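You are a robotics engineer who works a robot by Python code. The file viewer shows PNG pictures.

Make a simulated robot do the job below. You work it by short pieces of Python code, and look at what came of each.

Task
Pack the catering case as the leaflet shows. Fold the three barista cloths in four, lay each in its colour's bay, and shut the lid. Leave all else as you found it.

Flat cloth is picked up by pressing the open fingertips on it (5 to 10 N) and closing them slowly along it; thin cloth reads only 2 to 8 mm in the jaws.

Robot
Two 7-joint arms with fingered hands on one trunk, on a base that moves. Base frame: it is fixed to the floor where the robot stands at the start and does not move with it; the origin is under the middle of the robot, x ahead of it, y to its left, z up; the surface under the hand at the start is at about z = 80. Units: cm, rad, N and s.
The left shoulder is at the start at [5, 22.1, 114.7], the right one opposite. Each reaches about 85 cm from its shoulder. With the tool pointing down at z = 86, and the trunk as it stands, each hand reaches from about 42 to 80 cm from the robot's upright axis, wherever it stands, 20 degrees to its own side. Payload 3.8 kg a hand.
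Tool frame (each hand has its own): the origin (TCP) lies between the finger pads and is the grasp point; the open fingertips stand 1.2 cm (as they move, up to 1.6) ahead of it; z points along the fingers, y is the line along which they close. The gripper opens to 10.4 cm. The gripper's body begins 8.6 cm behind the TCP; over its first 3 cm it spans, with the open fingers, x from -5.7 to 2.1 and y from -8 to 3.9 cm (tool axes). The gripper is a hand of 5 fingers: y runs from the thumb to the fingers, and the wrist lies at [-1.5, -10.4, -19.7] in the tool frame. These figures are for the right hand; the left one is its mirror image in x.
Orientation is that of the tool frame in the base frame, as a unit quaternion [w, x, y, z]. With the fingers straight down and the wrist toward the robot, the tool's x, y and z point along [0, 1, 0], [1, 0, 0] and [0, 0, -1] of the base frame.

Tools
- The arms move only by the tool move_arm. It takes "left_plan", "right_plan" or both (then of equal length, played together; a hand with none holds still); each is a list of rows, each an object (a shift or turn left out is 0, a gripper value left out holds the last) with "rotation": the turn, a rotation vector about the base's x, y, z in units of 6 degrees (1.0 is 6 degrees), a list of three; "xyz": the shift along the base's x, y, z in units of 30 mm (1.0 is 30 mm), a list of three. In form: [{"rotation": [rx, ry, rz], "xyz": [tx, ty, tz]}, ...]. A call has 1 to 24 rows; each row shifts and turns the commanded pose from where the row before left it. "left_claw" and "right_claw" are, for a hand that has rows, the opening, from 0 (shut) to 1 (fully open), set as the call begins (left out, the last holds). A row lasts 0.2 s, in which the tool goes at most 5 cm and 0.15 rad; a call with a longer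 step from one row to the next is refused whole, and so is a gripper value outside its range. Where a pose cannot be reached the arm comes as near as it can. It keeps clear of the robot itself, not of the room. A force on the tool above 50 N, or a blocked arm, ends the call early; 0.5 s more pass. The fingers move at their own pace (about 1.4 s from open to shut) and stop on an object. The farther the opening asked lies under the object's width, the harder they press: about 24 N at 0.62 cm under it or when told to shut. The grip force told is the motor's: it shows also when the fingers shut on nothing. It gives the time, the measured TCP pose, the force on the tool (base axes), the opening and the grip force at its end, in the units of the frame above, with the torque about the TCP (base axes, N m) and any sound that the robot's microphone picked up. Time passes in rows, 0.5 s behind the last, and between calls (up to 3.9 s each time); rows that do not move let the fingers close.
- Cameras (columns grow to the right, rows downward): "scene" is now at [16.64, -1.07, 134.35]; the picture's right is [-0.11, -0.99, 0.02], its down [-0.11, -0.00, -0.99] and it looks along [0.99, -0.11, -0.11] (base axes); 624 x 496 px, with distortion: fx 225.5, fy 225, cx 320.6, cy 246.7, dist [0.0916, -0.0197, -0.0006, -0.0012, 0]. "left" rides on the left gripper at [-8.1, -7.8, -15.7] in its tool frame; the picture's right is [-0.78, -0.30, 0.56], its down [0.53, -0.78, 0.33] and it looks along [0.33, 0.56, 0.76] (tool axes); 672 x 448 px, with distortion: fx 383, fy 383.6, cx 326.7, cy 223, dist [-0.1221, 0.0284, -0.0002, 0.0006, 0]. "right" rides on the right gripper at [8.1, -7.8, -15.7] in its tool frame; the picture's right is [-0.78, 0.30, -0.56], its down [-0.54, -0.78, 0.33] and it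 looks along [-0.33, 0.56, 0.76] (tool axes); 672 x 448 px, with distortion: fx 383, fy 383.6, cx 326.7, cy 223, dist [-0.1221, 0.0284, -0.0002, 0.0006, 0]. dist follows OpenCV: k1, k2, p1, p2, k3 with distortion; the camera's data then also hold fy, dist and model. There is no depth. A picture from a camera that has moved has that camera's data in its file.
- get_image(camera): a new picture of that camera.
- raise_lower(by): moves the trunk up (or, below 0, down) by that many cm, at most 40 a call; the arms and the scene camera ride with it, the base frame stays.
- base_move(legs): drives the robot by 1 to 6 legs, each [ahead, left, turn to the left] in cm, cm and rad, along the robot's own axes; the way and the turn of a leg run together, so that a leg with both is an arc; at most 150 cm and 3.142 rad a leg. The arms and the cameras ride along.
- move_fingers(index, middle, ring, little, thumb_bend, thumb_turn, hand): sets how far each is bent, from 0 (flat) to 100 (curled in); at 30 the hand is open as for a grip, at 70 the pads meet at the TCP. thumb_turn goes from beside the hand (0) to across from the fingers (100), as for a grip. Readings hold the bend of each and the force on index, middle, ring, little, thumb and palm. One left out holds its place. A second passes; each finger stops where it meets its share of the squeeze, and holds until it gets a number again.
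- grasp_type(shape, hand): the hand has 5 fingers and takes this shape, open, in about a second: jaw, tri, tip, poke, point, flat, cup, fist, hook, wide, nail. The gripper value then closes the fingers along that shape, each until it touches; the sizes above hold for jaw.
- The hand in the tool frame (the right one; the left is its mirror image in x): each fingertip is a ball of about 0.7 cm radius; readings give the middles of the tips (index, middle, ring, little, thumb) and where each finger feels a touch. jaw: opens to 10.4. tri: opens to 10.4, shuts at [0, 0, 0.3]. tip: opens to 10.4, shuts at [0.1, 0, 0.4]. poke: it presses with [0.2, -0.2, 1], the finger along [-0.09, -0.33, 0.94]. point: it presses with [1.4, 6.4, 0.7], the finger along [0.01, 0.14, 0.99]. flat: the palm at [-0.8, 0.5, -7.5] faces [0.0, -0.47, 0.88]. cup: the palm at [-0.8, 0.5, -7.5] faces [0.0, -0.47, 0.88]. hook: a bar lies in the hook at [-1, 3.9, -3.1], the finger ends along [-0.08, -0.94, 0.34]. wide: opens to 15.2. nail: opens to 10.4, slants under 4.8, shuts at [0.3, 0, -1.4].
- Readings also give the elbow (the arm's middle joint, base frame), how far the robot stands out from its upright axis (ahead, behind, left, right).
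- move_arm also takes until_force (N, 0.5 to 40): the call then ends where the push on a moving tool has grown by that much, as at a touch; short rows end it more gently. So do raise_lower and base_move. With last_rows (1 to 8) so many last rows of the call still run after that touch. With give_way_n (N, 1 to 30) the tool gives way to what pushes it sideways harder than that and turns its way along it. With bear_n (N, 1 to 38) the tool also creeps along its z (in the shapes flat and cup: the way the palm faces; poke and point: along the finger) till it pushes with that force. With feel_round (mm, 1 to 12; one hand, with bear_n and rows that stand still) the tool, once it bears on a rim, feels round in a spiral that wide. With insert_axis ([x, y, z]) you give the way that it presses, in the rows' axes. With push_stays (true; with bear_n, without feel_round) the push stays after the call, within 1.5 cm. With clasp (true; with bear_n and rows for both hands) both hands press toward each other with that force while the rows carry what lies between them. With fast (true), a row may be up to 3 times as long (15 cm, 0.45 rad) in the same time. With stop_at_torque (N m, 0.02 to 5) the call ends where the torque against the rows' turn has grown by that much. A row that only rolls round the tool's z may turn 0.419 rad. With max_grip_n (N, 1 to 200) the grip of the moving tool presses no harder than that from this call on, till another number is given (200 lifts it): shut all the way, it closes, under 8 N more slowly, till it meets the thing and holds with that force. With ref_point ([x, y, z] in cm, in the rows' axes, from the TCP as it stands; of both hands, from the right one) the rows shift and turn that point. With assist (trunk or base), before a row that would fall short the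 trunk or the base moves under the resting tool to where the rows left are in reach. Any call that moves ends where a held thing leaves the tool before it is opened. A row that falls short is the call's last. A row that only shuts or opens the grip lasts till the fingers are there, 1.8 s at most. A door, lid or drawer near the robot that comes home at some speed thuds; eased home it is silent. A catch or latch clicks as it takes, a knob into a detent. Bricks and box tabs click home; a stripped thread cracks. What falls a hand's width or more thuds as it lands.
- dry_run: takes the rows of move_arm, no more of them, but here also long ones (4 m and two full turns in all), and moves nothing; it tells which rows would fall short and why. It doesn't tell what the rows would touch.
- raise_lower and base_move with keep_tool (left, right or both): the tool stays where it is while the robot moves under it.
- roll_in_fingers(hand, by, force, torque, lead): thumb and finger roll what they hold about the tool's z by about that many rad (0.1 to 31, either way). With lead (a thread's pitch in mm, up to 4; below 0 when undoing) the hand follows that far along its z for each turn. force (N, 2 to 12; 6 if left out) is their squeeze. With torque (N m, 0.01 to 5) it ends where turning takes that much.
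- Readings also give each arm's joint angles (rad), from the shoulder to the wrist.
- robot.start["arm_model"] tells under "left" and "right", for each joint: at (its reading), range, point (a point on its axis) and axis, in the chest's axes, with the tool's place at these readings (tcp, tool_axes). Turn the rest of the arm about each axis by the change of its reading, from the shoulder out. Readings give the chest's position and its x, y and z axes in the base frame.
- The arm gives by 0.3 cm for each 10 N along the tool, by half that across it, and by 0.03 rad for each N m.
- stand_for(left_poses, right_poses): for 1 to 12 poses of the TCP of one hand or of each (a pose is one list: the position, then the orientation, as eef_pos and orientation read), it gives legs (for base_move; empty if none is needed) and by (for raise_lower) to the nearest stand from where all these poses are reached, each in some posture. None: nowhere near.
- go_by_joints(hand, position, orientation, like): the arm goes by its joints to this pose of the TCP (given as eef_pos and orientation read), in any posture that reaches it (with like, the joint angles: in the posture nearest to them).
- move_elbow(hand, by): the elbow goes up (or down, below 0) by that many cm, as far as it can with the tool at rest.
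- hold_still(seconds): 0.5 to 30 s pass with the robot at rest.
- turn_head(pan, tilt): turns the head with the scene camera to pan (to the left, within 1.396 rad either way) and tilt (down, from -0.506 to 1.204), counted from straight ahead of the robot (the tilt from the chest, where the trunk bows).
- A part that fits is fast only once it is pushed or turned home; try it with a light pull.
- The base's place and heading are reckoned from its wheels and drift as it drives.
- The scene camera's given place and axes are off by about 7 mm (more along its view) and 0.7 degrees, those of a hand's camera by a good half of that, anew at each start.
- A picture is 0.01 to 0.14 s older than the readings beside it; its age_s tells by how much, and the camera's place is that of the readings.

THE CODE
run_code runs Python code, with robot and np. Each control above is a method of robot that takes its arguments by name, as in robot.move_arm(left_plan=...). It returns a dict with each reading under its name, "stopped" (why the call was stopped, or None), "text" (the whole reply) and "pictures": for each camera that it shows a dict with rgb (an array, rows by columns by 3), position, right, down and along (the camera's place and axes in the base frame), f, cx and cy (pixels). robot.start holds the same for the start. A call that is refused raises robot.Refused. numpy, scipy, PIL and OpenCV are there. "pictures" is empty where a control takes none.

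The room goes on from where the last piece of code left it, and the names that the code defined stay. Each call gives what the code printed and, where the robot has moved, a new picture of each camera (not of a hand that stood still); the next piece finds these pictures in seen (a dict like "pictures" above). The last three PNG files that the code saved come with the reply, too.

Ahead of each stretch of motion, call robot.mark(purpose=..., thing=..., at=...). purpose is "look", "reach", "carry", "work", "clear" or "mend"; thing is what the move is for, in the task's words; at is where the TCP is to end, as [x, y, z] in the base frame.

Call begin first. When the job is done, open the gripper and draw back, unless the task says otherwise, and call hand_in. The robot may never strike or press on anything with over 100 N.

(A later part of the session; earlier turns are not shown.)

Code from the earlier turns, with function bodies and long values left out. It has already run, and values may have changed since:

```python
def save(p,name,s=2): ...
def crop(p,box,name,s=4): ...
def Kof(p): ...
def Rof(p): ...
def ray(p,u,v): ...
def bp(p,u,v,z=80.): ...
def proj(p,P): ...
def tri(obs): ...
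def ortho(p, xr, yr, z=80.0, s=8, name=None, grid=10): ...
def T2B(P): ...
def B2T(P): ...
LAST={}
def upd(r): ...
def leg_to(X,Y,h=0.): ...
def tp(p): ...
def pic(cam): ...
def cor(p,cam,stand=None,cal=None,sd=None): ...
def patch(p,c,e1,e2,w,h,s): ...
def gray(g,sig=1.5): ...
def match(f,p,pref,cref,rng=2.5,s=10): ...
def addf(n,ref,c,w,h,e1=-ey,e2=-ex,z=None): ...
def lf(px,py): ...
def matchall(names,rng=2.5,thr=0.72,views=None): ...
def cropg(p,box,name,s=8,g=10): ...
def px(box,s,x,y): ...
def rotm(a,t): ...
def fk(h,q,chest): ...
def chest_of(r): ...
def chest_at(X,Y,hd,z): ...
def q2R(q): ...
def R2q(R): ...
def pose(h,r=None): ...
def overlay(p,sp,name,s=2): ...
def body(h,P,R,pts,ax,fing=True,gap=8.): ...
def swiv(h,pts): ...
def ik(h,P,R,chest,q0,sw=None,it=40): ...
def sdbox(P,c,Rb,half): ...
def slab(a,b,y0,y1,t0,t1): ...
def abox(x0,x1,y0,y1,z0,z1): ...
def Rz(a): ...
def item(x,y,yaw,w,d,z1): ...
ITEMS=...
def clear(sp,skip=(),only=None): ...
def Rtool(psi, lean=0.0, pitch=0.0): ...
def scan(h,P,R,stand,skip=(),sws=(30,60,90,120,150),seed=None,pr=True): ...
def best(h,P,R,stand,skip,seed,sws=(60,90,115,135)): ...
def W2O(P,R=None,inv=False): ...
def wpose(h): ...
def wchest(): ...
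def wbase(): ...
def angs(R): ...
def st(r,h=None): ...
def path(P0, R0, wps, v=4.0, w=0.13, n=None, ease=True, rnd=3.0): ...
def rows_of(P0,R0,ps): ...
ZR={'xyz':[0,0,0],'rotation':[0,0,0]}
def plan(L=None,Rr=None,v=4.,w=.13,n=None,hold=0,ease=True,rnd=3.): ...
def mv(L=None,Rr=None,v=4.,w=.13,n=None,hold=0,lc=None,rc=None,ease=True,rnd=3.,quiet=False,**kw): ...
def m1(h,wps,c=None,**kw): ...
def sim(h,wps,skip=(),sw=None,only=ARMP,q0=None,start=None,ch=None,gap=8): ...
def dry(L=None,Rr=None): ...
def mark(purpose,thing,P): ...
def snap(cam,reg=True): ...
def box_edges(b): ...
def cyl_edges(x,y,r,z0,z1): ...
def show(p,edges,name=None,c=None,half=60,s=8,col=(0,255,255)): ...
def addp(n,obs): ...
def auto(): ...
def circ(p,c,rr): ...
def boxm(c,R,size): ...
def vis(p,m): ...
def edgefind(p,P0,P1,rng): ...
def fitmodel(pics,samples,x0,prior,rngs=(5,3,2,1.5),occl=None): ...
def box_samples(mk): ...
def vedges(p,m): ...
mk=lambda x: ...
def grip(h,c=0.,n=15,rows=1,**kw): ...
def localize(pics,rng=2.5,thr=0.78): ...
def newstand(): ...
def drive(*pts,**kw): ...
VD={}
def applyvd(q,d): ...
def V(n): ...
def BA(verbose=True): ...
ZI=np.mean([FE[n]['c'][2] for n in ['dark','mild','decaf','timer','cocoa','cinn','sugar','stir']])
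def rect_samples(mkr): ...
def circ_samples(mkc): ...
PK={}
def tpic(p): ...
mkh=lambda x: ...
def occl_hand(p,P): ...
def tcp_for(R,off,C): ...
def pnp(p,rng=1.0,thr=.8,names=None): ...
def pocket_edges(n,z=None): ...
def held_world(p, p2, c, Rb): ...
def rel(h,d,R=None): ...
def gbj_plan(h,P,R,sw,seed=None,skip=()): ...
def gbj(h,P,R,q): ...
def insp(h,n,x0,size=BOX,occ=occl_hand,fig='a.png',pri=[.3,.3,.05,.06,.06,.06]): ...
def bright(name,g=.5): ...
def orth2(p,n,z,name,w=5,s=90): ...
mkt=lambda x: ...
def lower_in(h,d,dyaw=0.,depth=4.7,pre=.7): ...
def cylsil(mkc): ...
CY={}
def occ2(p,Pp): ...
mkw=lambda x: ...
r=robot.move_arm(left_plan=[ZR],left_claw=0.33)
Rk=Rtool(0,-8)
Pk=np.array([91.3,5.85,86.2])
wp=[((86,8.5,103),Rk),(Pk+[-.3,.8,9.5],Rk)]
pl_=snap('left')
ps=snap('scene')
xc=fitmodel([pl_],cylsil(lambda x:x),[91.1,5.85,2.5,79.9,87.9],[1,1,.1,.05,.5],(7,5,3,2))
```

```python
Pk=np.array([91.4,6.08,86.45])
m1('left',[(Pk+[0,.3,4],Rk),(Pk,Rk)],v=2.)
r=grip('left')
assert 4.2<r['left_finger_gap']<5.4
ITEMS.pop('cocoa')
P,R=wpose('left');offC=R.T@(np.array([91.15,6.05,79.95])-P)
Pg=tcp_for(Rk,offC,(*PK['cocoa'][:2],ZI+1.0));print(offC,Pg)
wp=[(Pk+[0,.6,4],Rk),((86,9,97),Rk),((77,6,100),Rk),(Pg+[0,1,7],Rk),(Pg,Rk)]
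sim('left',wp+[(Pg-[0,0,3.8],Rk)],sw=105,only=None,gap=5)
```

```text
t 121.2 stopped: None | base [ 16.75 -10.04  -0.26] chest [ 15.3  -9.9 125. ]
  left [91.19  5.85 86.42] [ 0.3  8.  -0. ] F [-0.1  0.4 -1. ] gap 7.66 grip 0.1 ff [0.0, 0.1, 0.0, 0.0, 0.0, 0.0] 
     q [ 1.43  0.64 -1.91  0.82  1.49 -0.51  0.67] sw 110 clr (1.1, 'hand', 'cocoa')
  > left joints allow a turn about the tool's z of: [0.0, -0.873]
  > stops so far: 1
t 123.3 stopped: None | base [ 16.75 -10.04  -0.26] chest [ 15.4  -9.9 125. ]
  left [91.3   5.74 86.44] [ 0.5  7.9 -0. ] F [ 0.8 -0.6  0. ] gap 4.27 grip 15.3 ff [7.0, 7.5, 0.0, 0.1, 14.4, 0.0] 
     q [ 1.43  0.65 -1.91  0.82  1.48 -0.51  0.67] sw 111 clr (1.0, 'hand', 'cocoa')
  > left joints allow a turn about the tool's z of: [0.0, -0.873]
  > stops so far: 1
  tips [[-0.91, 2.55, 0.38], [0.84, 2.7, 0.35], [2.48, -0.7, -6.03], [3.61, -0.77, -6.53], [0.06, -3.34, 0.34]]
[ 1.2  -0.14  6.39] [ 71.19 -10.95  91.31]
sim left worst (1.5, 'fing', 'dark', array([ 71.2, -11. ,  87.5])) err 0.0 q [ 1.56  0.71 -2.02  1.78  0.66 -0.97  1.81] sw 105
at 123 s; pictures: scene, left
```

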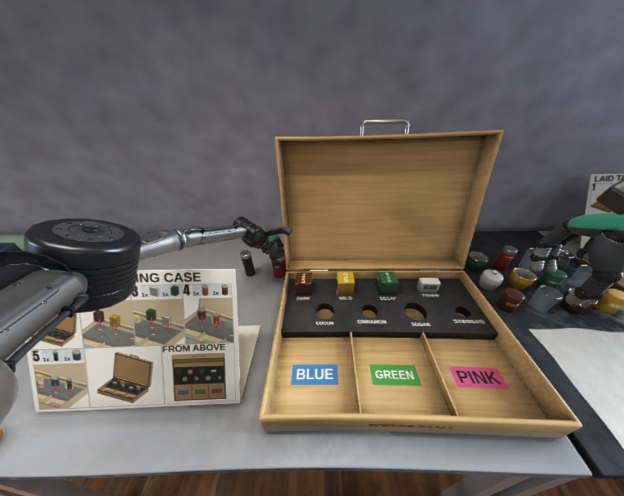

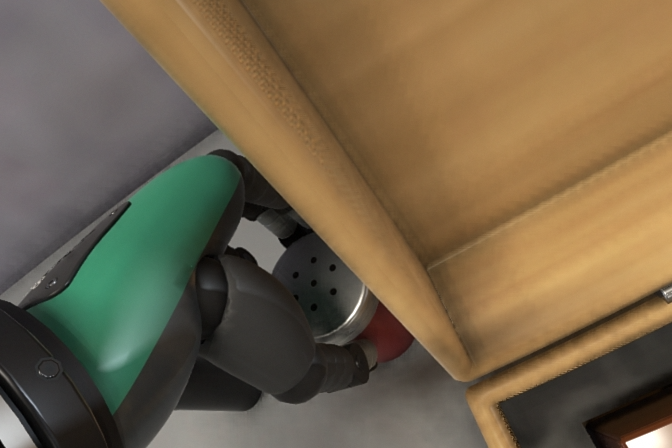

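```python
offC=R.T@(np.array([91.1,5.85,79.95])-P);Pg=tcp_for(Rk,offC,(*PK['cocoa'][:2],ZI+.9))
wp[-2:]=[(Pg+[0,1,7],Rk),(Pg,Rk)]
mark('carry','cocoa shaker',Pg-[0,0,3.8])
m1('left',wp,v=3.5)
p=snap('left');p2=pnp(p);s_=snap('scene')
P,R=wpose('left');zb=(P+R@offC)[2];print(zb)
orth2(p2,'cocoa',zb,'a.png');show(s_,cyl_edges(*PK['cocoa'][:2],2.5,zb,zb+8.3),'b.png',half=25,s=16);
```

```text
t 127.5 stopped: None | base [ 16.75 -10.04  -0.26] chest [ 15.5  -9.9 124.9]
  left [ 71.22 -10.34  91.32] [-0.1  8.4 -0.1] F [-0.9 -0.1 -1. ] gap 4.23 grip 15.4 ff [7.3, 7.6, 0.0, 0.0, 14.3, 0.0] 
     q [ 1.63  0.77 -2.    1.85  0.73 -1.01  1.75] sw 104 clr (6.0, 'hand', 'dark')
  > left joints allow a turn about the tool's z of: [0.873, -2.094]
  > stops so far: 1
pnp L33 ['mild', 'decaf', 'cocoa'] [ 0.05  0.07 -0.04] [-0.08  0.1  -0.21] max 0.3
84.82960124516431
at 128 s; pictures: scene, left, a.png, b.png
```

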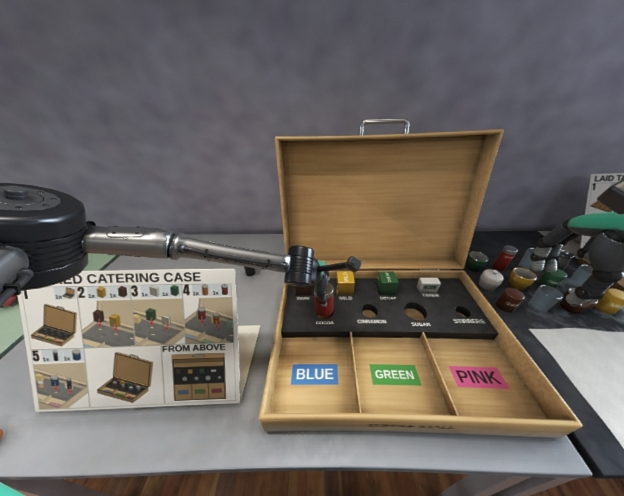

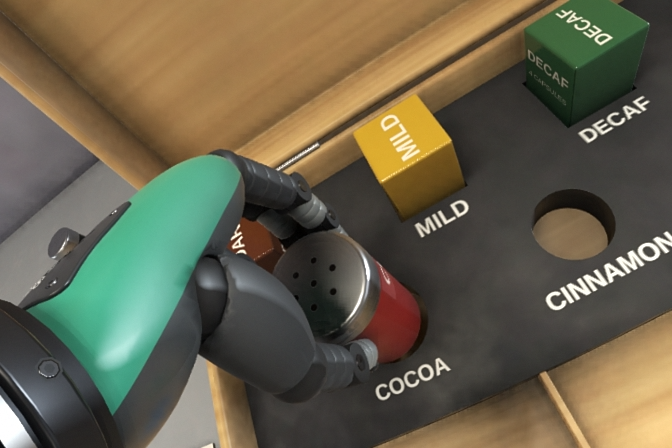

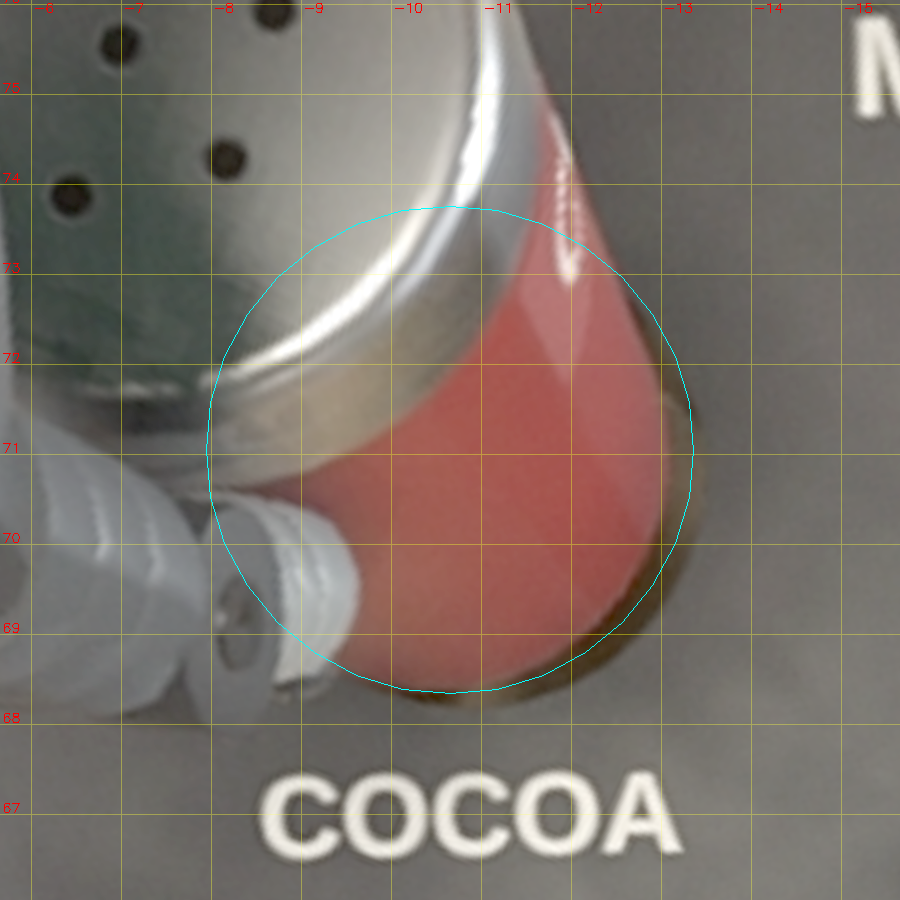

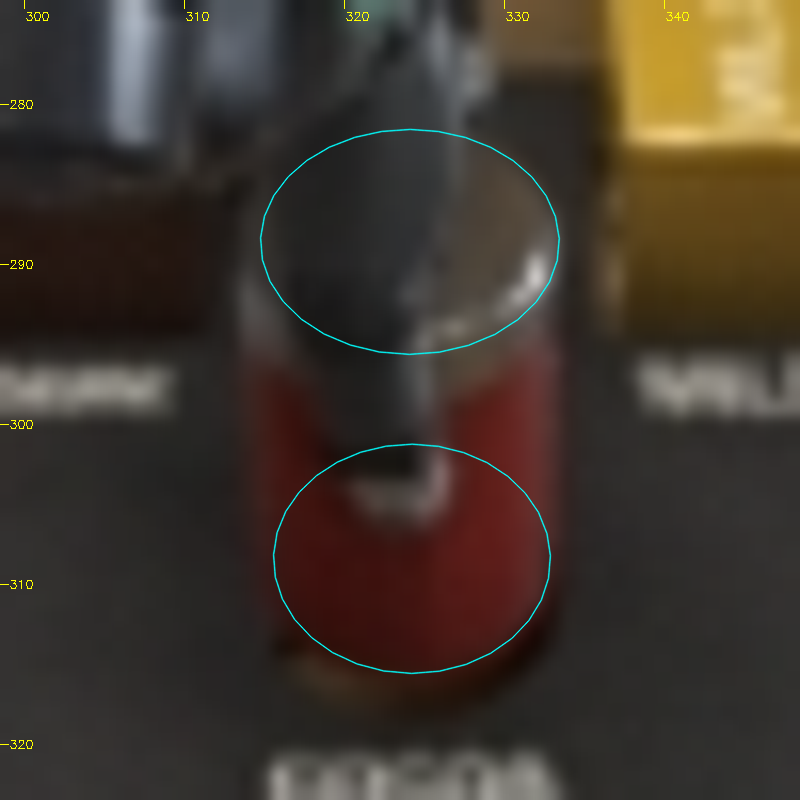

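```python
r=lower_in('left',(0.12,-0.16),0,depth=4.2,pre=.4)
```

```text
t 130.1 stopped: stopped in row 8 (left hand): the force on the tool changed by as much as was asked; the commanded pose now lies on the row's line, as far along as the tool got | base [ 16.76 -10.04  -0.26] chest [ 15.4  -9.9 124.9]
  left [ 71.45 -10.7   87.59] [-0.1  8.4 -0. ] F [ 0.2 -0.3  1.7] gap 4.23 grip 14.5 ff [7.3, 8.0, 0.1, 0.0, 14.8, 0.0] 
     q [ 1.54  0.73 -2.    1.78  0.65 -0.97  1.79] sw 104 clr (2.8, 'hand', 'dark')
  > left joints allow a turn about the tool's z of: [0.873, -2.269]
  > stops so far: 1
  > stopped in row 8 (left hand): the force on the tool changed by as much as was asked; the commanded pose now lies on the row's line, as far along as the tool got
at 130 s; pictures: scene, left
```

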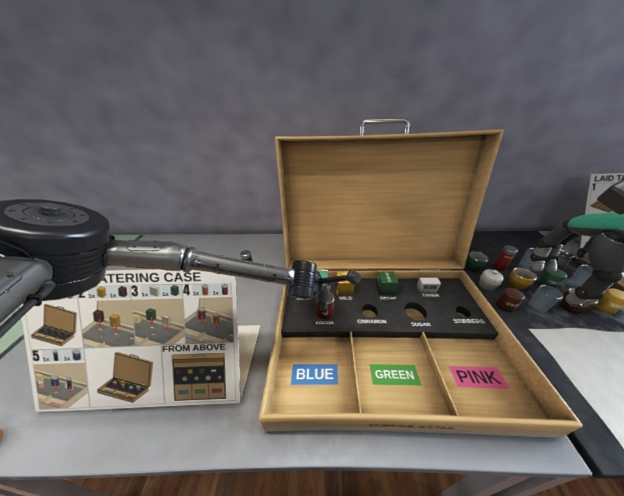

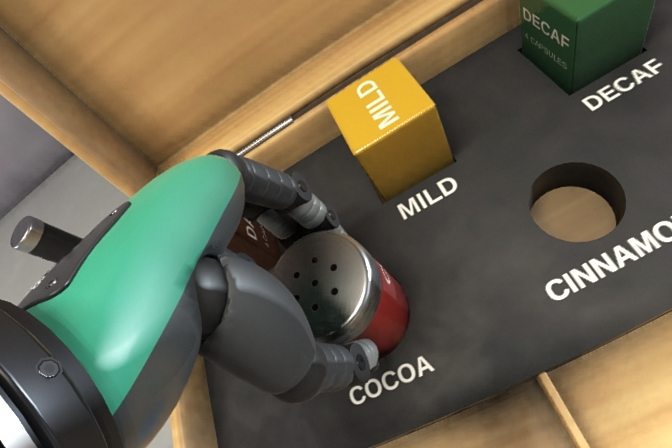

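```python
mark('clear','cocoa shaker',(71,-10,96))
r=robot.move_arm(left_plan=[ZR],left_claw=0.58);st(r,'left')
ITEMS['cocoa']=item(71.05,-10.66,0,5,5,89.3)
CY['cinn']=fitmodel([V('R4'),V('R18'),V('S3'),V('l1')],cylsil(lambda x:x),[44.2,54.8,2.1,79.9,87.9],[1,1,.2,.1,.6])
Rn=Rtool(45);Pn=np.array([*CY['cinn'][:2],86.2])+Rn[:,1]*.25
wp=[rel('left',(0,0,7)),((68,-1,112),Rtool(5,-3)),((59,28,114),Rtool(25)),((47,50,104),Rn),(Pn+[0,0,9],Rn)]
sim('left',wp+[(Pn,Rn)],('cinn',),sw=95,only=None,gap=6.5);dry(L=wp+[(Pn,Rn)])
```

```text
t 131.6 stopped: None | base [ 16.75 -10.04  -0.26] chest [ 15.5  -9.9 124.9]
  left [ 71.39 -10.64  87.57] [-0.1  8.4 -0.1] F [ 0.3 -0.3  0.3] gap 6.07 grip 0.0 ff [0.0, 0.0, 0.1, 0.0, 0.1, 0.1] 
     q [ 1.54  0.73 -2.    1.78  0.65 -0.97  1.79] sw 104 clr (2.7, 'hand', 'dark')
  > left joints allow a turn about the tool's z of: [0.873, -2.269]
  > stops so far: 1
fit [44.193, 54.747, 2.106, 79.906, 88.253] n 189 inl 0.86
sim left worst (0.2, 'thumb', 'cocoa', array([ 71.4, -10.6,  89.5])) err 1.03 q [ 1.85  2.52 -2.12  1.77  0.9  -0.64  0.64] sw 95
every row is in reach
left fingertips at the last pose, as now bent (base frame): [[29.7, 68.2, 85.7], [28.1, 69.0, 85.7], [24.7, 66.0, 91.8], [23.6, 66.3, 92.5], [25.3, 61.9, 85.8]]
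at 132 s; pictures: scene, left
```

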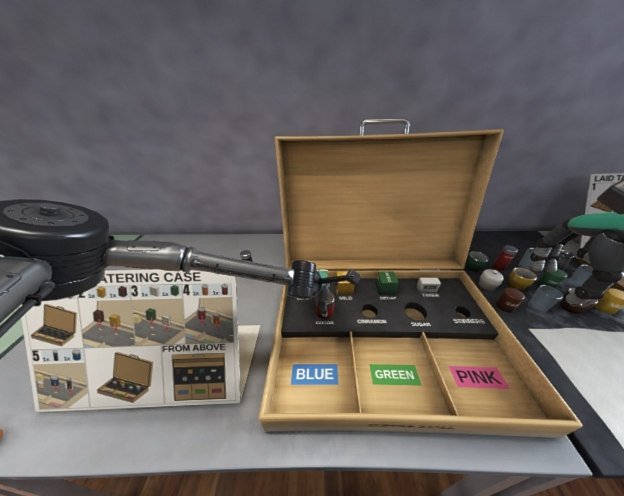

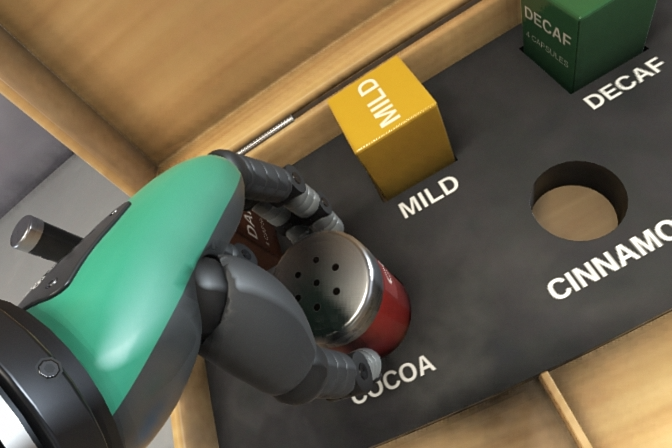

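```python
Rn=Rtool(10);Pn=np.array([*CY['cinn'][:2],86.3])+Rn[:,1]*.25
wp=[rel('left',(0,0,7)),((68,-1,112),Rtool(0,-3)),((59,30,114),Rtool(5)),((47,52,104),Rn),(Pn+[0,0,9],Rn)]
sim('left',wp+[(Pn,Rn)],('cinn','cocoa'),sw=85,only=None,gap=6.5);dry(L=wp+[(Pn,Rn)])
mark('reach','cinnamon shaker',Pn)
m1('left',wp,v=4.6)
pl_=snap('left')
xc=fitmodel([pl_],cylsil(lambda x:x),CY['cinn'],[1,1,.1,.05,.3],(7,5,3,2))
show(pl_,cyl_edges(*xc),'a.png',half=100,s=4);
```

```text
sim left worst (1.3, 'fing', 'dark', array([ 71.4, -10.6,  89.6])) err 0.02 q [ 2.02  2.54 -2.05  1.54  1.63 -0.77 -0.65] sw 85
every row is in reach
left fingertips at the last pose, as now bent (base frame): [[31.0, 66.1, 85.8], [30.2, 67.7, 85.8], [25.6, 67.2, 91.9], [24.8, 68.1, 92.6], [23.7, 63.5, 85.9]]
t 136.8 stopped: None | base [ 16.76 -10.04  -0.26] chest [ 15.3  -9.9 124.8]
  left [44.51 54.78 95.44] [ 9.7 -0.3 -0. ] F [-0.8 -0.7 -0.1] gap 6.07 grip 0.0 ff [0.1, 0.0, 0.0, 0.0, 0.1, 0.1] 
     q [ 1.87  2.56 -1.82  1.69  1.66 -0.91 -0.53] sw 84 clr (10.5, 'hand', 'cinn')
  > left joints allow a turn about the tool's z of: [2.443, -3.316]
  > stops so far: 1
fit [44.426, 55.008, 2.227, 79.913, 87.713] n 50 inl 0.88
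at 137 s; pictures: scene, left, a.png
```

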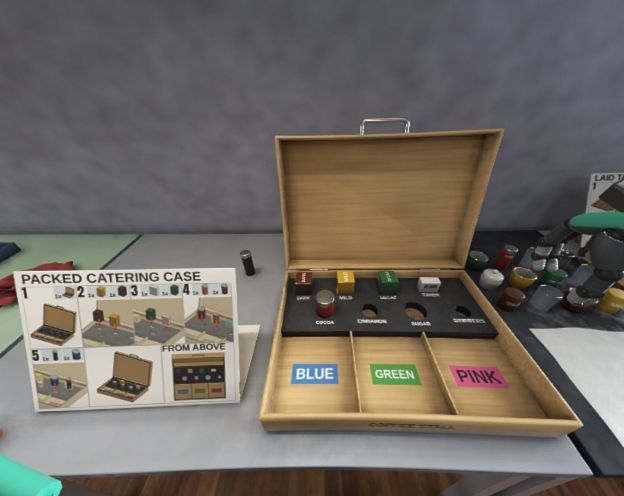

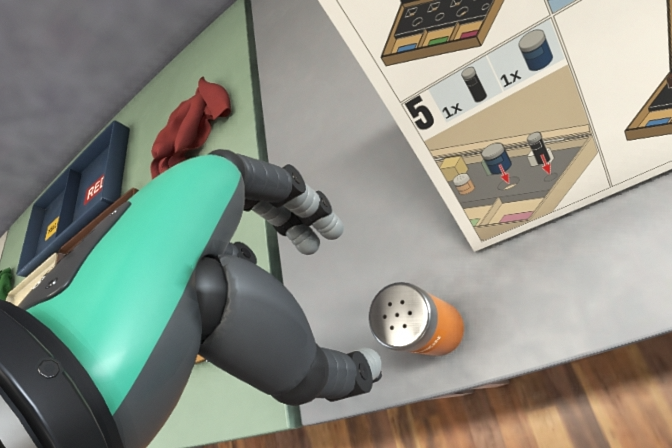

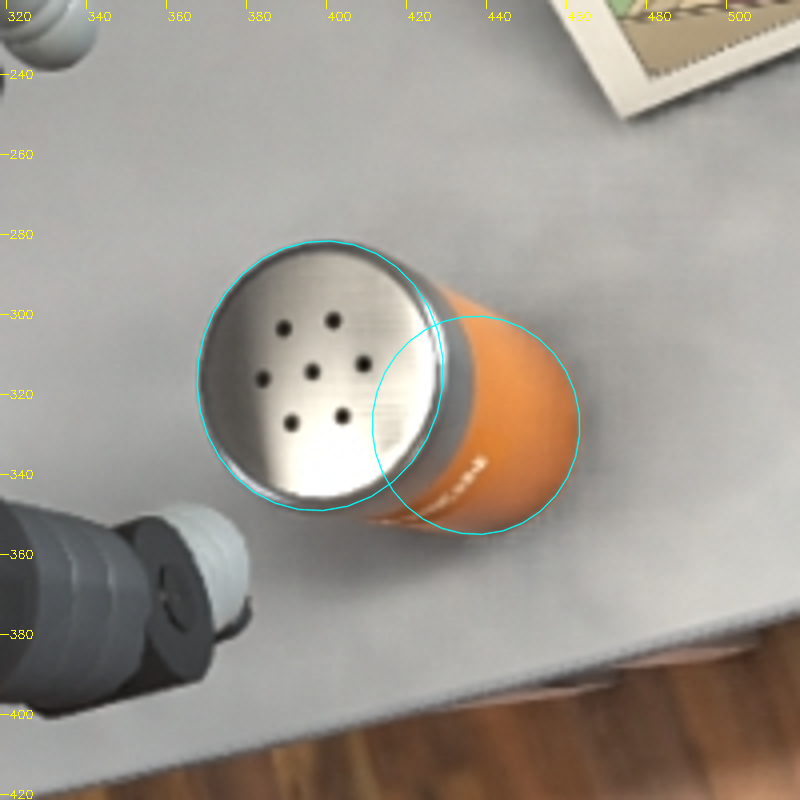

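```python
Pn=np.array([44.4,54.95,86.1])+Rn[:,1]*.25
m1('left',[(Pn,Rn)],v=2.5)
r=grip('left')
assert 3.3<r['left_finger_gap']<4.6
ITEMS.pop('cinn')
P,R=wpose('left');offC=np.array([0,-.25,P[2]-79.95])
Rg=Rtool(-5);Pg=tcp_for(Rg,offC,(*PK['cinn'][:2],ZI+.9));print(offC,Pg)
wp=[(Pn+[0,0,9],Rn),((47,52,108),Rn),((57,30,117),Rtool(5)),((66,0,116),Rtool(-5)),(Pg+[-1,2,9],Rg),(Pg,Rg)]
sim('left',wp+[(Pg-[0,0,3.8],Rg)],sw=90,only=None,gap=4.5)
mark('carry','cinnamon shaker',Pg-[0,0,3.8])
m1('left',wp,v=4.6)
p=snap('left');p2=pnp(p);s_=snap('scene')
P,R=wpose('left');zb=(P+R@offC)[2]+VD[p['name']][5];print(zb)
orth2(p2,'cinn',zb,'a.png');show(s_,cyl_edges(*PK['cinn'][:2],2.1,zb,zb+7.9),'b.png',half=25,s=16);
```

```text
t 138.4 stopped: None | base [ 16.76 -10.04  -0.26] chest [ 15.5  -9.8 124.5]
  left [44.67 54.91 85.95] [10.   0.3  0.2] F [ 0.5 -0.2 -0.3] gap 6.07 grip 0.0 ff [0.1, 0.1, 0.0, 0.0, 0.0, 0.0] 
     q [ 1.8   2.43 -2.1   1.53  1.9  -0.59 -0.72] sw 101 clr (1.0, 'hand', 'cinn')
  > left joints allow a turn about the tool's z of: [1.745, -0.175]
  > stops so far: 1
t 140.3 stopped: None | base [ 16.75 -10.04  -0.26] chest [ 15.5  -9.8 124.5]
  left [44.62 54.92 85.95] [10.   0.2  0.3] F [0.  0.1 0. ] gap 3.52 grip 10.8 ff [5.7, 5.1, 0.0, 0.1, 10.7, 0.0] 
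     q [ 1.8   2.44 -2.1   1.53  1.9  -0.59 -0.72] sw 101 clr (1.0, 'hand', 'cinn')
  > left joints allow a turn about the tool's z of: [1.745, -0.175]
  > stops so far: 1
  tips [[-0.89, 2.36, 0.37], [0.77, 2.24, 0.4], [2.48, -0.71, -6.08], [3.54, -0.81, -6.67], [0.0, -2.7, 0.27]]
[ 0.   -0.25  6.  ] [ 71.44 -23.65  90.72]
sim left worst (3.1, 'fing', 'cocoa', array([ 71.4, -23.7,  86.9])) err 10.73 q [-1.15  2.57  0.79  1.86  0.91 -0.64  1.82] sw 124
t 147.5 stopped: None | base [ 16.75 -10.04  -0.26] chest [ 15.5  -9.8 124.5]
  left [ 71.48 -23.71  90.6 ] [-4.8 -0.  -0.2] F [-0.2 -0.2 -1.2] gap 3.45 grip 15.1 ff [8.5, 7.1, 0.0, 0.0, 14.6, 0.0] 
     q [ 1.08  0.29 -1.26  1.46  0.43 -1.42  1.27] sw 63 clr (5.9, 'hand', 'mild')
  > left joints allow a turn about the tool's z of: [2.094, -1.222]
  > stops so far: 1
pnp L36 ['decaf', 'cinn', 'timer'] [ 0.01  0.05 -0.09] [-0.17 -0.14 -0.17] max 0.45
84.43323684252249
at 148 s; pictures: scene, left, a.png, b.png
```

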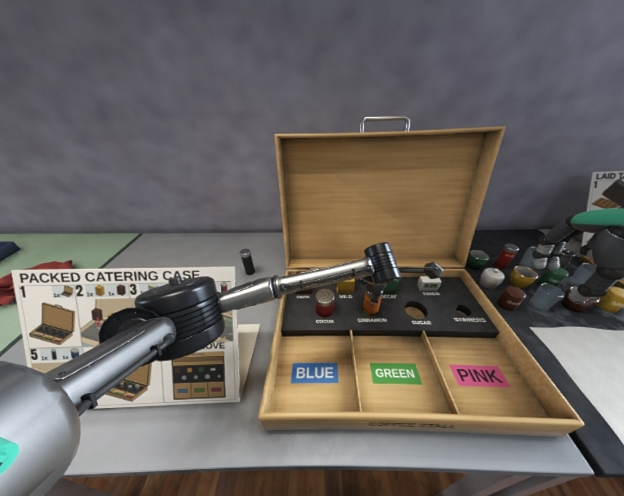

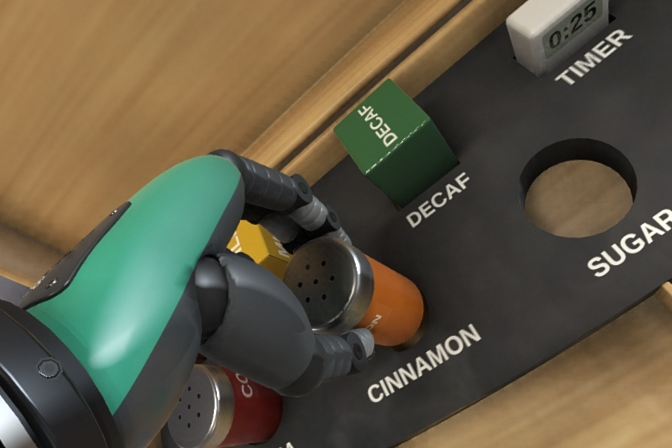

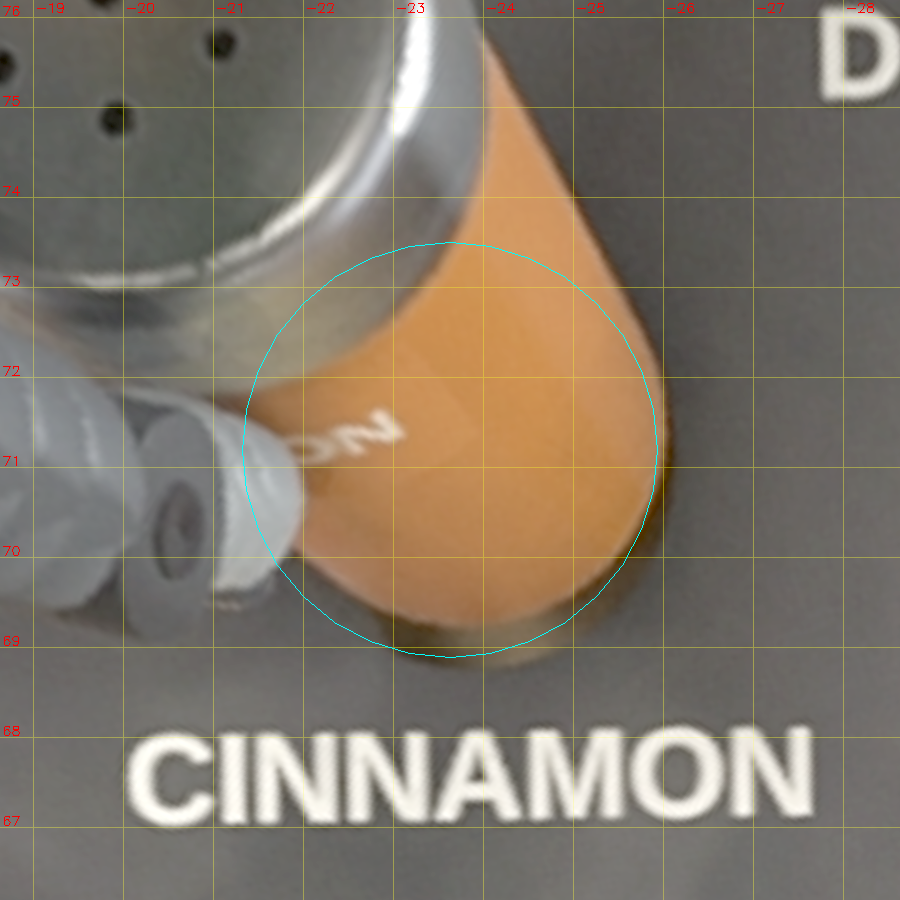

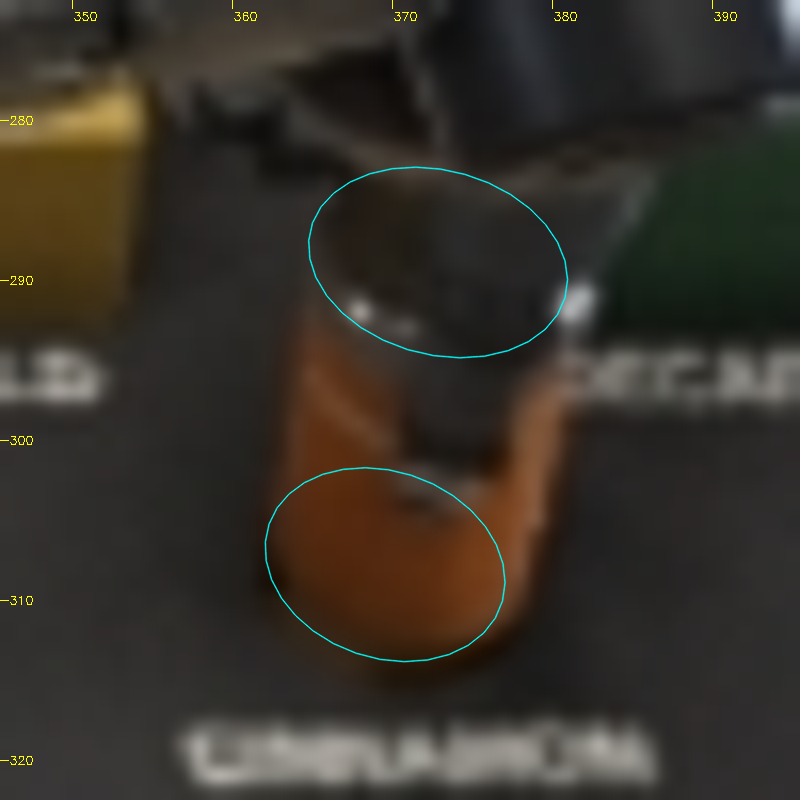

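```python
r=lower_in('left',(-0.15,0.28),0,depth=4.0,pre=.25)
ITEMS['cinn']=item(71.19,-23.63,0,4.3,4.3,89)
ITEMS['sugar']=item(78.4,26.6,0,5.6,5.6,87.5);ITEMS['stir']=item(90.9,16.95,0,3.3,3.3,89.8)
print('stir');scan('left',(91.1,16.95,87.8),Rtool(0),(16.8,-10,-.26,125),('stir',),(95,110,125))
for psi,lean in[(-60,0),(-60,-10),(-45,-15),(-75,-5)]:
    print('sugar',psi,lean);scan('left',(78.4,26.6,85.8),Rtool(psi,lean),(17,6,-.26,125),('sugar','stir'),(95,110,125))
```

```text
t 150.0 stopped: stopped in row 8 (left hand): the force on the tool changed by as much as was asked; the commanded pose now lies on the row's line, as far along as the tool got | base [ 16.76 -10.04  -0.26] chest [ 15.5  -9.8 124.5]
  left [ 71.3  -23.31  87.13] [-4.8 -0.  -0.2] F [-0.7 -0.1 -0.6] gap 3.45 grip 14.9 ff [8.5, 7.1, 0.0, 0.0, 14.5, 0.0] 
     q [ 1.02  0.29 -1.28  1.41  0.38 -1.35  1.28] sw 63 clr (2.9, 'hand', 'mild')
  > left joints allow a turn about the tool's z of: [2.094, -1.222]
  > stops so far: 1
  > stopped in row 8 (left hand): the force on the tool changed by as much as was asked; the commanded pose now lies on the row's line, as far along as the tool got
stir
   (95, np.True_, (3.7, 'fore', 'leaflet'), array([ 1.29,  0.86, -1.52,  0.91,  1.22, -0.66,  0.49]), 0.87, 95)
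   (110, np.True_, (5.3, 'fore', 'leaflet'), array([ 1.47,  0.85, -1.89,  0.91,  1.42, -0.56,  0.53]), 0.68, 110)
   (125, np.True_, (6.6, 'fore', 'leaflet'), array([ 1.63,  0.79, -2.23,  0.91,  1.66, -0.45,  0.54]), 0.33, 125)
sugar -60 0
   (95, np.True_, (0.4, 'fore', 'leaflet'), array([ 1.11,  1.1 , -1.39,  1.28,  1.96, -0.74, -0.92]), 0.9, 95)
   (110, np.True_, (0.8, 'cam', 'leaflet'), array([ 1.47,  1.09, -1.91,  1.28,  2.27, -0.61, -1.04]), 0.59, 110)
   (125, np.True_, (0.8, 'cam', 'leaflet'), array([ 1.74,  1.  , -2.36,  1.28,  2.67, -0.52, -1.25]), 0.19, 125)
sugar -60 -10
   (95, np.True_, (0.9, 'fore', 'leaflet'), array([ 1.15,  1.  , -1.42,  1.05,  2.16, -0.92, -1.02]), 0.7, 95)
   (110, np.True_, (2.4, 'fore', 'leaflet'), array([ 1.41,  0.99, -1.85,  1.05,  2.46, -0.83, -1.13]), 0.4, 110)
   (125, np.True_, (2.5, 'cam', 'leaflet'), array([ 1.62,  0.93, -2.25,  1.05,  2.79, -0.77, -1.28]), 0.07, 125)
sugar -45 -15
   (95, np.True_, (0.0, 'fore', 'leaflet'), array([ 1.09,  1.06, -1.37,  1.15,  2.11, -0.79, -0.73]), 0.75, 95)
   (110, np.True_, (1.4, 'fore', 'leaflet'), array([ 1.4 ,  1.06, -1.85,  1.15,  2.43, -0.69, -0.86]), 0.43, 110)
   (125, np.True_, (2.5, 'cam', 'leaflet'), array([ 1.65,  0.99, -2.28,  1.15,  2.81, -0.62, -1.05]), 0.05, 125)
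sugar -75 -5
   (95, np.True_, (1.6, 'fore', 'leaflet'), array([ 1.19,  0.95, -1.45,  0.97,  2.18, -1.04, -1.3 ]), 0.68, 95)
   (110, np.True_, (2.7, 'cam', 'leaflet'), array([ 1.41,  0.94, -1.85,  0.97,  2.47, -0.96, -1.4 ]), 0.39, 110)
   (125, np.True_, (2.7, 'cam', 'leaflet'), array([ 1.6 ,  0.88, -2.23,  0.97,  2.78, -0.9 , -1.52]), 0.08, 125)
at 150 s; pictures: scene, left
```

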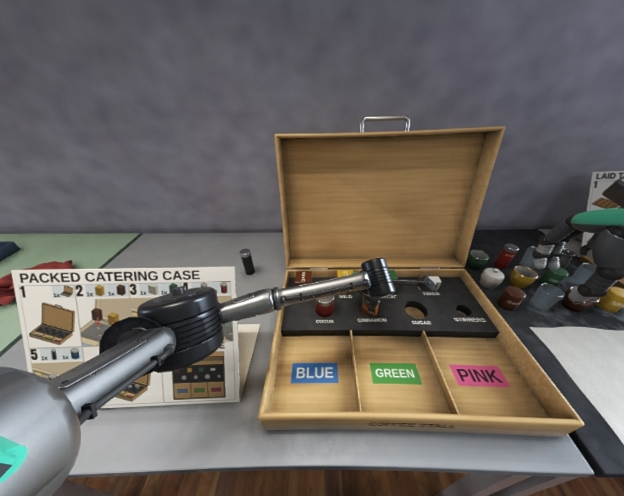

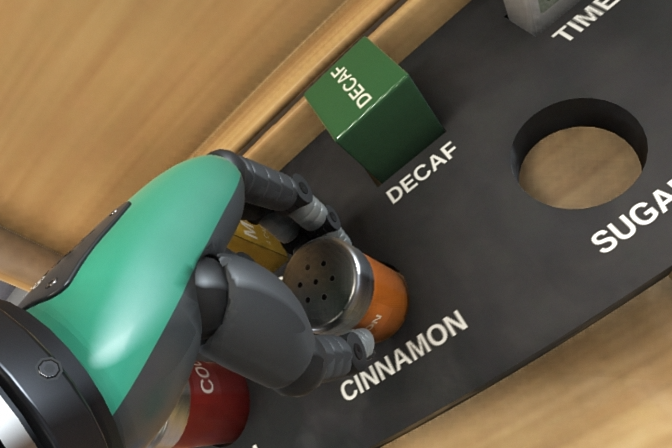

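```python
mark('clear','cinnamon shaker',(72,-16,104))
r=robot.move_arm(left_plan=[ZR],left_claw=0.53);st(r,'left')
m1('left',[rel('left',(0,0,7)),((73,-10,106),Rtool(0))])
Rs=Rtool(0);Ps=np.array([91.15,16.95,87.8])
P1=np.array([87,17,100.])
q=gbj_plan('left',P1,Rs,113)
q0=np.array(LAST['left_joint angles'])
for t in np.linspace(0,1,7): F=fk('left',q0+(q-q0)*t,wchest());print(F[0],clear(body('left',*F,gap=5.5)))
```

```text
t 151.7 stopped: None | base [ 16.75 -10.04  -0.26] chest [ 15.5  -9.8 124.5]
  left [ 71.31 -23.33  87.1 ] [-4.8 -0.  -0.2] F [-0.1  0.5 -0.9] gap 5.5 grip 0.0 ff [0.0, 0.1, 0.1, 0.0, 0.1, 0.0] 
     q [ 1.02  0.29 -1.28  1.41  0.38 -1.35  1.28] sw 63 clr (0.9, 'hand', 'cinn')
  > left joints allow a turn about the tool's z of: [2.094, -1.222]
  > stops so far: 1
t 153.9 stopped: None | base [ 16.75 -10.04  -0.26] chest [ 15.3  -9.8 124.7]
  left [ 73.08 -10.01 106.08] [-0.  -0.2  0. ] F [ 0.1 -0.3 -0.7] gap 5.5 grip 0.1 ff [0.0, 0.0, 0.0, 0.1, 0.1, 0.0] 
     q [ 1.18  0.67 -1.01  1.84  0.68 -1.68  1.14] sw 65 clr (11.0, 'elbow', 'leaflet')
  > left joints allow a turn about the tool's z of: [2.793, -2.269]
  > stops so far: 1
gbj left q [ 1.98  1.02 -2.25  1.32  1.45 -0.71  0.68] err 0.0 0.0 clr (0.6, 'fing', 'lidL') mid [79.15 -2.17 99.65]
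[ 72.85 -10.   106.18] (11.0, 'elbow', 'leaflet')
[ 74.51  -9.02 103.55] (12.1, 'fing', 'lidL')
[ 76.63  -6.33 101.26] (8.4, 'fing', 'lidL')
[79.15 -2.17 99.65] (4.4, 'fing', 'lidL')
[81.88  3.2  98.9 ] (1.9, 'hand', 'lidL')
[84.6   9.63 99.04] (5.2, 'fing', 'lidL')
[ 87.  17. 100.] (8.9, 'fing', 'stir')
at 154 s; pictures: scene, left
```

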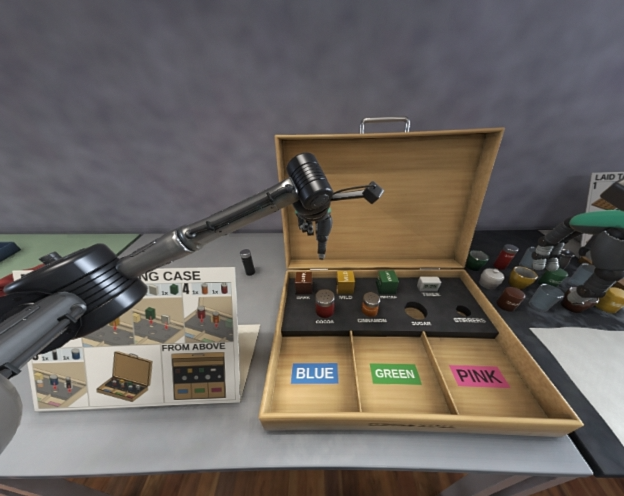

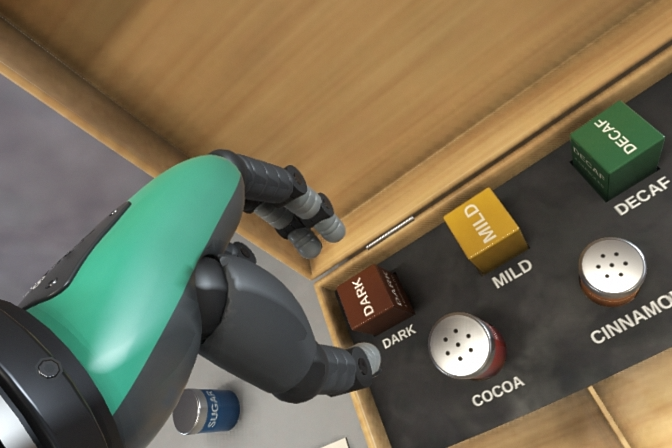

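```python
P1=np.array([80,14,105.])
q=gbj_plan('left',P1,Rs,112)
mark('reach','stirrer tube',Ps)
gbj('left',P1,Rs,q)
wp=[(Ps+[-.5,0,9],Rs)]
sim('left',wp+[(Ps,Rs)],('stir',),sw=105,only=None,gap=5.5)
m1('left',wp)
pl_=snap('left')
xc=fitmodel([pl_],cylsil(lambda x:x),[90.9,16.95,1.65,79.9,89.6],[1,1,.1,.05,.4],(7,5,3,2))
show(pl_,cyl_edges(*xc),'a.png',half=100,s=4);
```

```text
gbj left q [ 2.4   1.13 -2.53  1.72  1.33 -0.83  0.91] err 0.0 0.0 clr (5.1, 'fing', 'lidL') mid [ 77.32  -2.12 105.16]
t 156.6 stopped: None | base [ 16.76 -10.04  -0.26] chest [ 15.4  -9.8 124.3]
  left [ 79.99  13.99 105.04] [-0.2 -0.   0. ] F [0.3 0.5 0.5] gap 5.5 grip 0.1 ff [0.1, 0.1, 0.0, 0.0, 0.0, 0.0] 
     q [ 2.35  1.17 -2.44  1.73  1.31 -0.88  0.89] sw 108 clr (11.1, 'hand', 'leaflet')
  > stops so far: 1
sim left worst (4.5, 'fore', 'leaflet', array([91.2, 17. , 87.8])) err 0.0 q [ 1.41  0.82 -1.77  0.86  1.4  -0.6   0.47] sw 105
t 158.1 stopped: None | base [ 16.75 -10.04  -0.26] chest [ 15.5  -9.8 124.3]
  left [90.57 16.93 96.77] [ 0.1 -0.3 -0.2] F [ 0.3  0.2 -0.6] gap 5.5 grip 0.1 ff [0.0, 0.0, 0.0, 0.1, 0.0, 0.1] 
     q [ 1.78  0.91 -2.1   1.08  1.52 -0.68  0.55] sw 113 clr (8.8, 'cam', 'lidL')
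  > left joints allow a turn about the tool's z of: [0.698, -1.222]
  > stops so far: 1
fit [91.205, 17.109, 1.708, 79.899, 89.784] n 52 inl 0.94
at 158 s; pictures: scene, left, a.png
```

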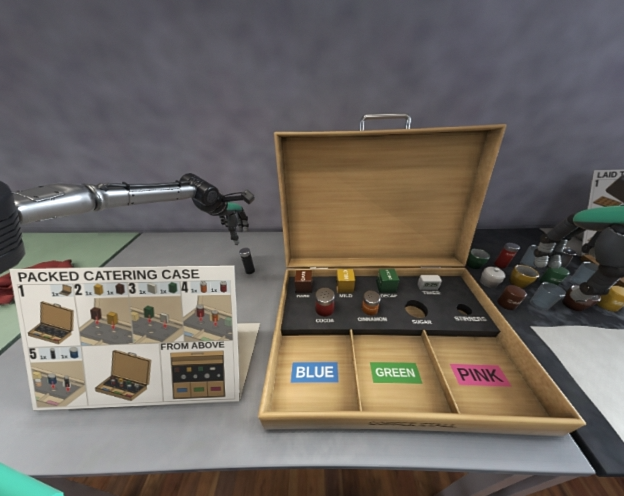

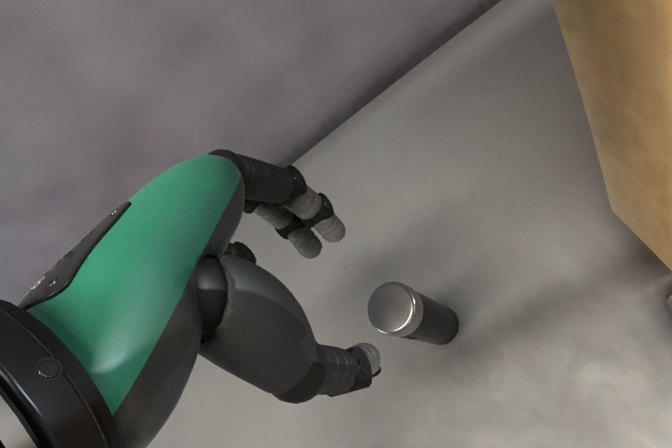

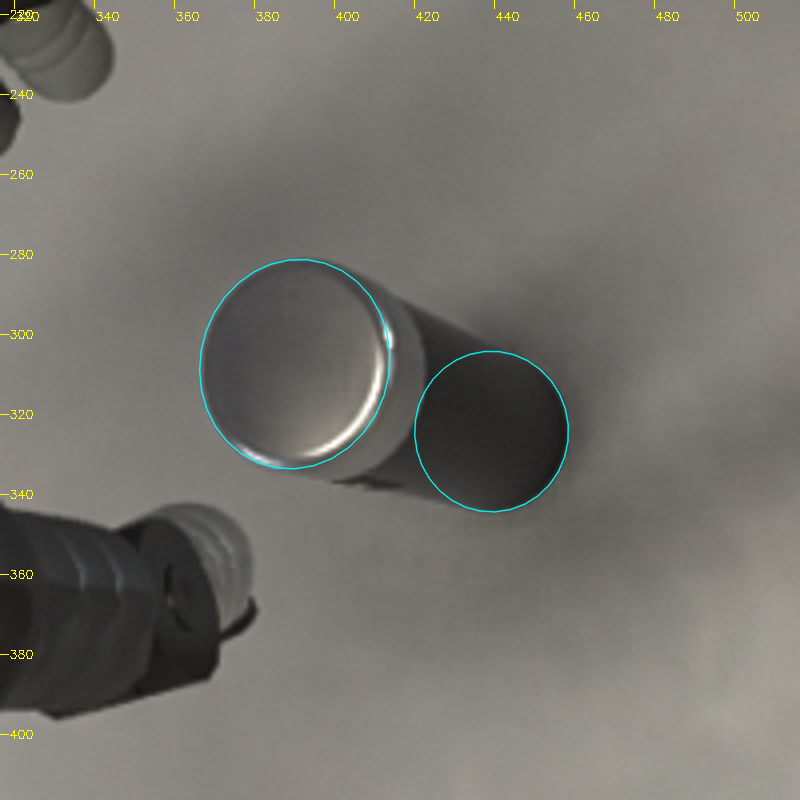

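```python
Ps=np.array([91.35,17.05,87.6])
m1('left',[(Ps,Rs)],v=2.5)
r=grip('left')
assert 2.2<r['left_finger_gap']<3.6
ITEMS.pop('stir')
P,R=wpose('left');offC=np.array([0,-.25,P[2]-79.95])
Rg=Rtool(-15);Pg=tcp_for(Rg,offC,(*PK['stir'][:2],ZI+.9));print(offC,Pg)
scan('left',Pg-[0,0,3.7],Rg,(13,-34,-.26,124.5),(),(80,100))
wp=[(Ps+[-1,0,8],Rs),((79,12,104),Rs),((75,-8,105),Rtool(-10))]
sim('left',wp,sw=105,only=None,gap=3)
mark('carry','stirrer tube',Pg-[0,0,3.7])
m1('left',wp)
drive((13,-35,-.26))
ps=snap('scene');pl_=snap('left')
localize([ps,pl_])
```

```text
t 159.9 stopped: None | base [ 16.75 -10.04  -0.26] chest [ 15.4  -9.8 124.8]
  left [91.43 17.04 87.51] [-0.   0.4  0.3] F [-0.5 -0.7 -0.7] gap 5.5 grip 0.0 ff [0.0, 0.1, 0.0, 0.1, 0.0, 0.0] 
     q [ 1.51  0.78 -2.05  0.82  1.61 -0.5   0.46] sw 118 clr (0.8, 'hand', 'stir')
  > left joints allow a turn about the tool's z of: [0.0, -0.873]
  > stops so far: 1
t 161.8 stopped: None | base [ 16.75 -10.04  -0.26] chest [ 15.4  -9.8 124.8]
  left [91.44 17.07 87.49] [0.1 0.3 0.4] F [0.  0.  0.8] gap 2.49 grip 15.2 ff [7.2, 7.1, 0.0, 0.1, 13.8, 0.0] 
     q [ 1.51  0.78 -2.05  0.82  1.61 -0.5   0.46] sw 118 clr (0.7, 'hand', 'stir')
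  > left joints allow a turn about the tool's z of: [0.0, -0.873]
  > stops so far: 1
  tips [[-0.86, 1.94, 0.47], [0.92, 1.79, 0.42], [2.59, -0.78, -6.0], [3.6, -0.73, -6.63], [-0.09, -2.21, 0.24]]
[ 0.   -0.25  7.54] [ 71.77 -49.63  92.26]
   (80, np.True_, (5.8, 'hand', 'timer'), array([ 1.29,  0.27, -1.53,  1.24,  0.66, -1.1 ,  1.18]), 0.67, 80)
   (100, np.True_, (5.8, 'hand', 'timer'), array([ 1.51,  0.24, -1.86,  1.24,  0.87, -0.97,  1.34]), 0.64, 100)
sim left worst (5.8, 'fore', 'leaflet', array([91.2, 17.1, 89.5])) err 0.02 q [ 1.94  0.82 -1.96  1.81  1.14 -1.09  1.22] sw 105
t 165.5 stopped: None | base [ 16.76 -10.04  -0.26] chest [ 15.5  -9.8 124.7]
  left [ 74.99  -8.02 105.22] [-10.1   0.2  -0.3] F [-0.5  0.3 -0.4] gap 2.44 grip 14.7 ff [7.5, 7.7, 0.1, 0.0, 14.0, 0.1] 
     q [ 2.02  0.8  -2.04  1.81  1.18 -1.05  1.24] sw 109 clr (12.3, 'hand', 'lidL')
  > left joints allow a turn about the tool's z of: [2.443, -2.269]
  > stops so far: 1
t 168.1 stopped: None | base [ 13.04 -35.62  -0.26] chest [ 11.8 -34.9 124.6]
  left [ 71.14 -33.61 105.25] [-10.4   0.2  -0.2] F [ 0.3 -0.7 -1.1] gap 2.38 grip 15.3 ff [7.6, 7.8, 0.1, 0.0, 14.1, 0.0] 
     q [ 2.02  0.8  -2.04  1.81  1.18 -1.05  1.24] sw 109 clr (17.5, 'hand', 'lidback')
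  right [ 51.64 -70.99 112.72] [-9.3 -0.1 -0.2] F [ 0.2  0.2 -0.1] gap 5.22 grip 0.0 ff [0.1, 0.0, 0.0, 0.1, 0.0, 0.1] 
     q [ 1.57  1.29 -1.25  2.14 -1.88  1.33 -2.37] sw 83 clr (33.4, 'hand', 'cR')
  > stops so far: 1
loc [-0.463, -0.717, -0.007] [('S39', 20), ('L40', 4)] med 0.16 max 1.9
at 168 s; pictures: scene, right, left
```

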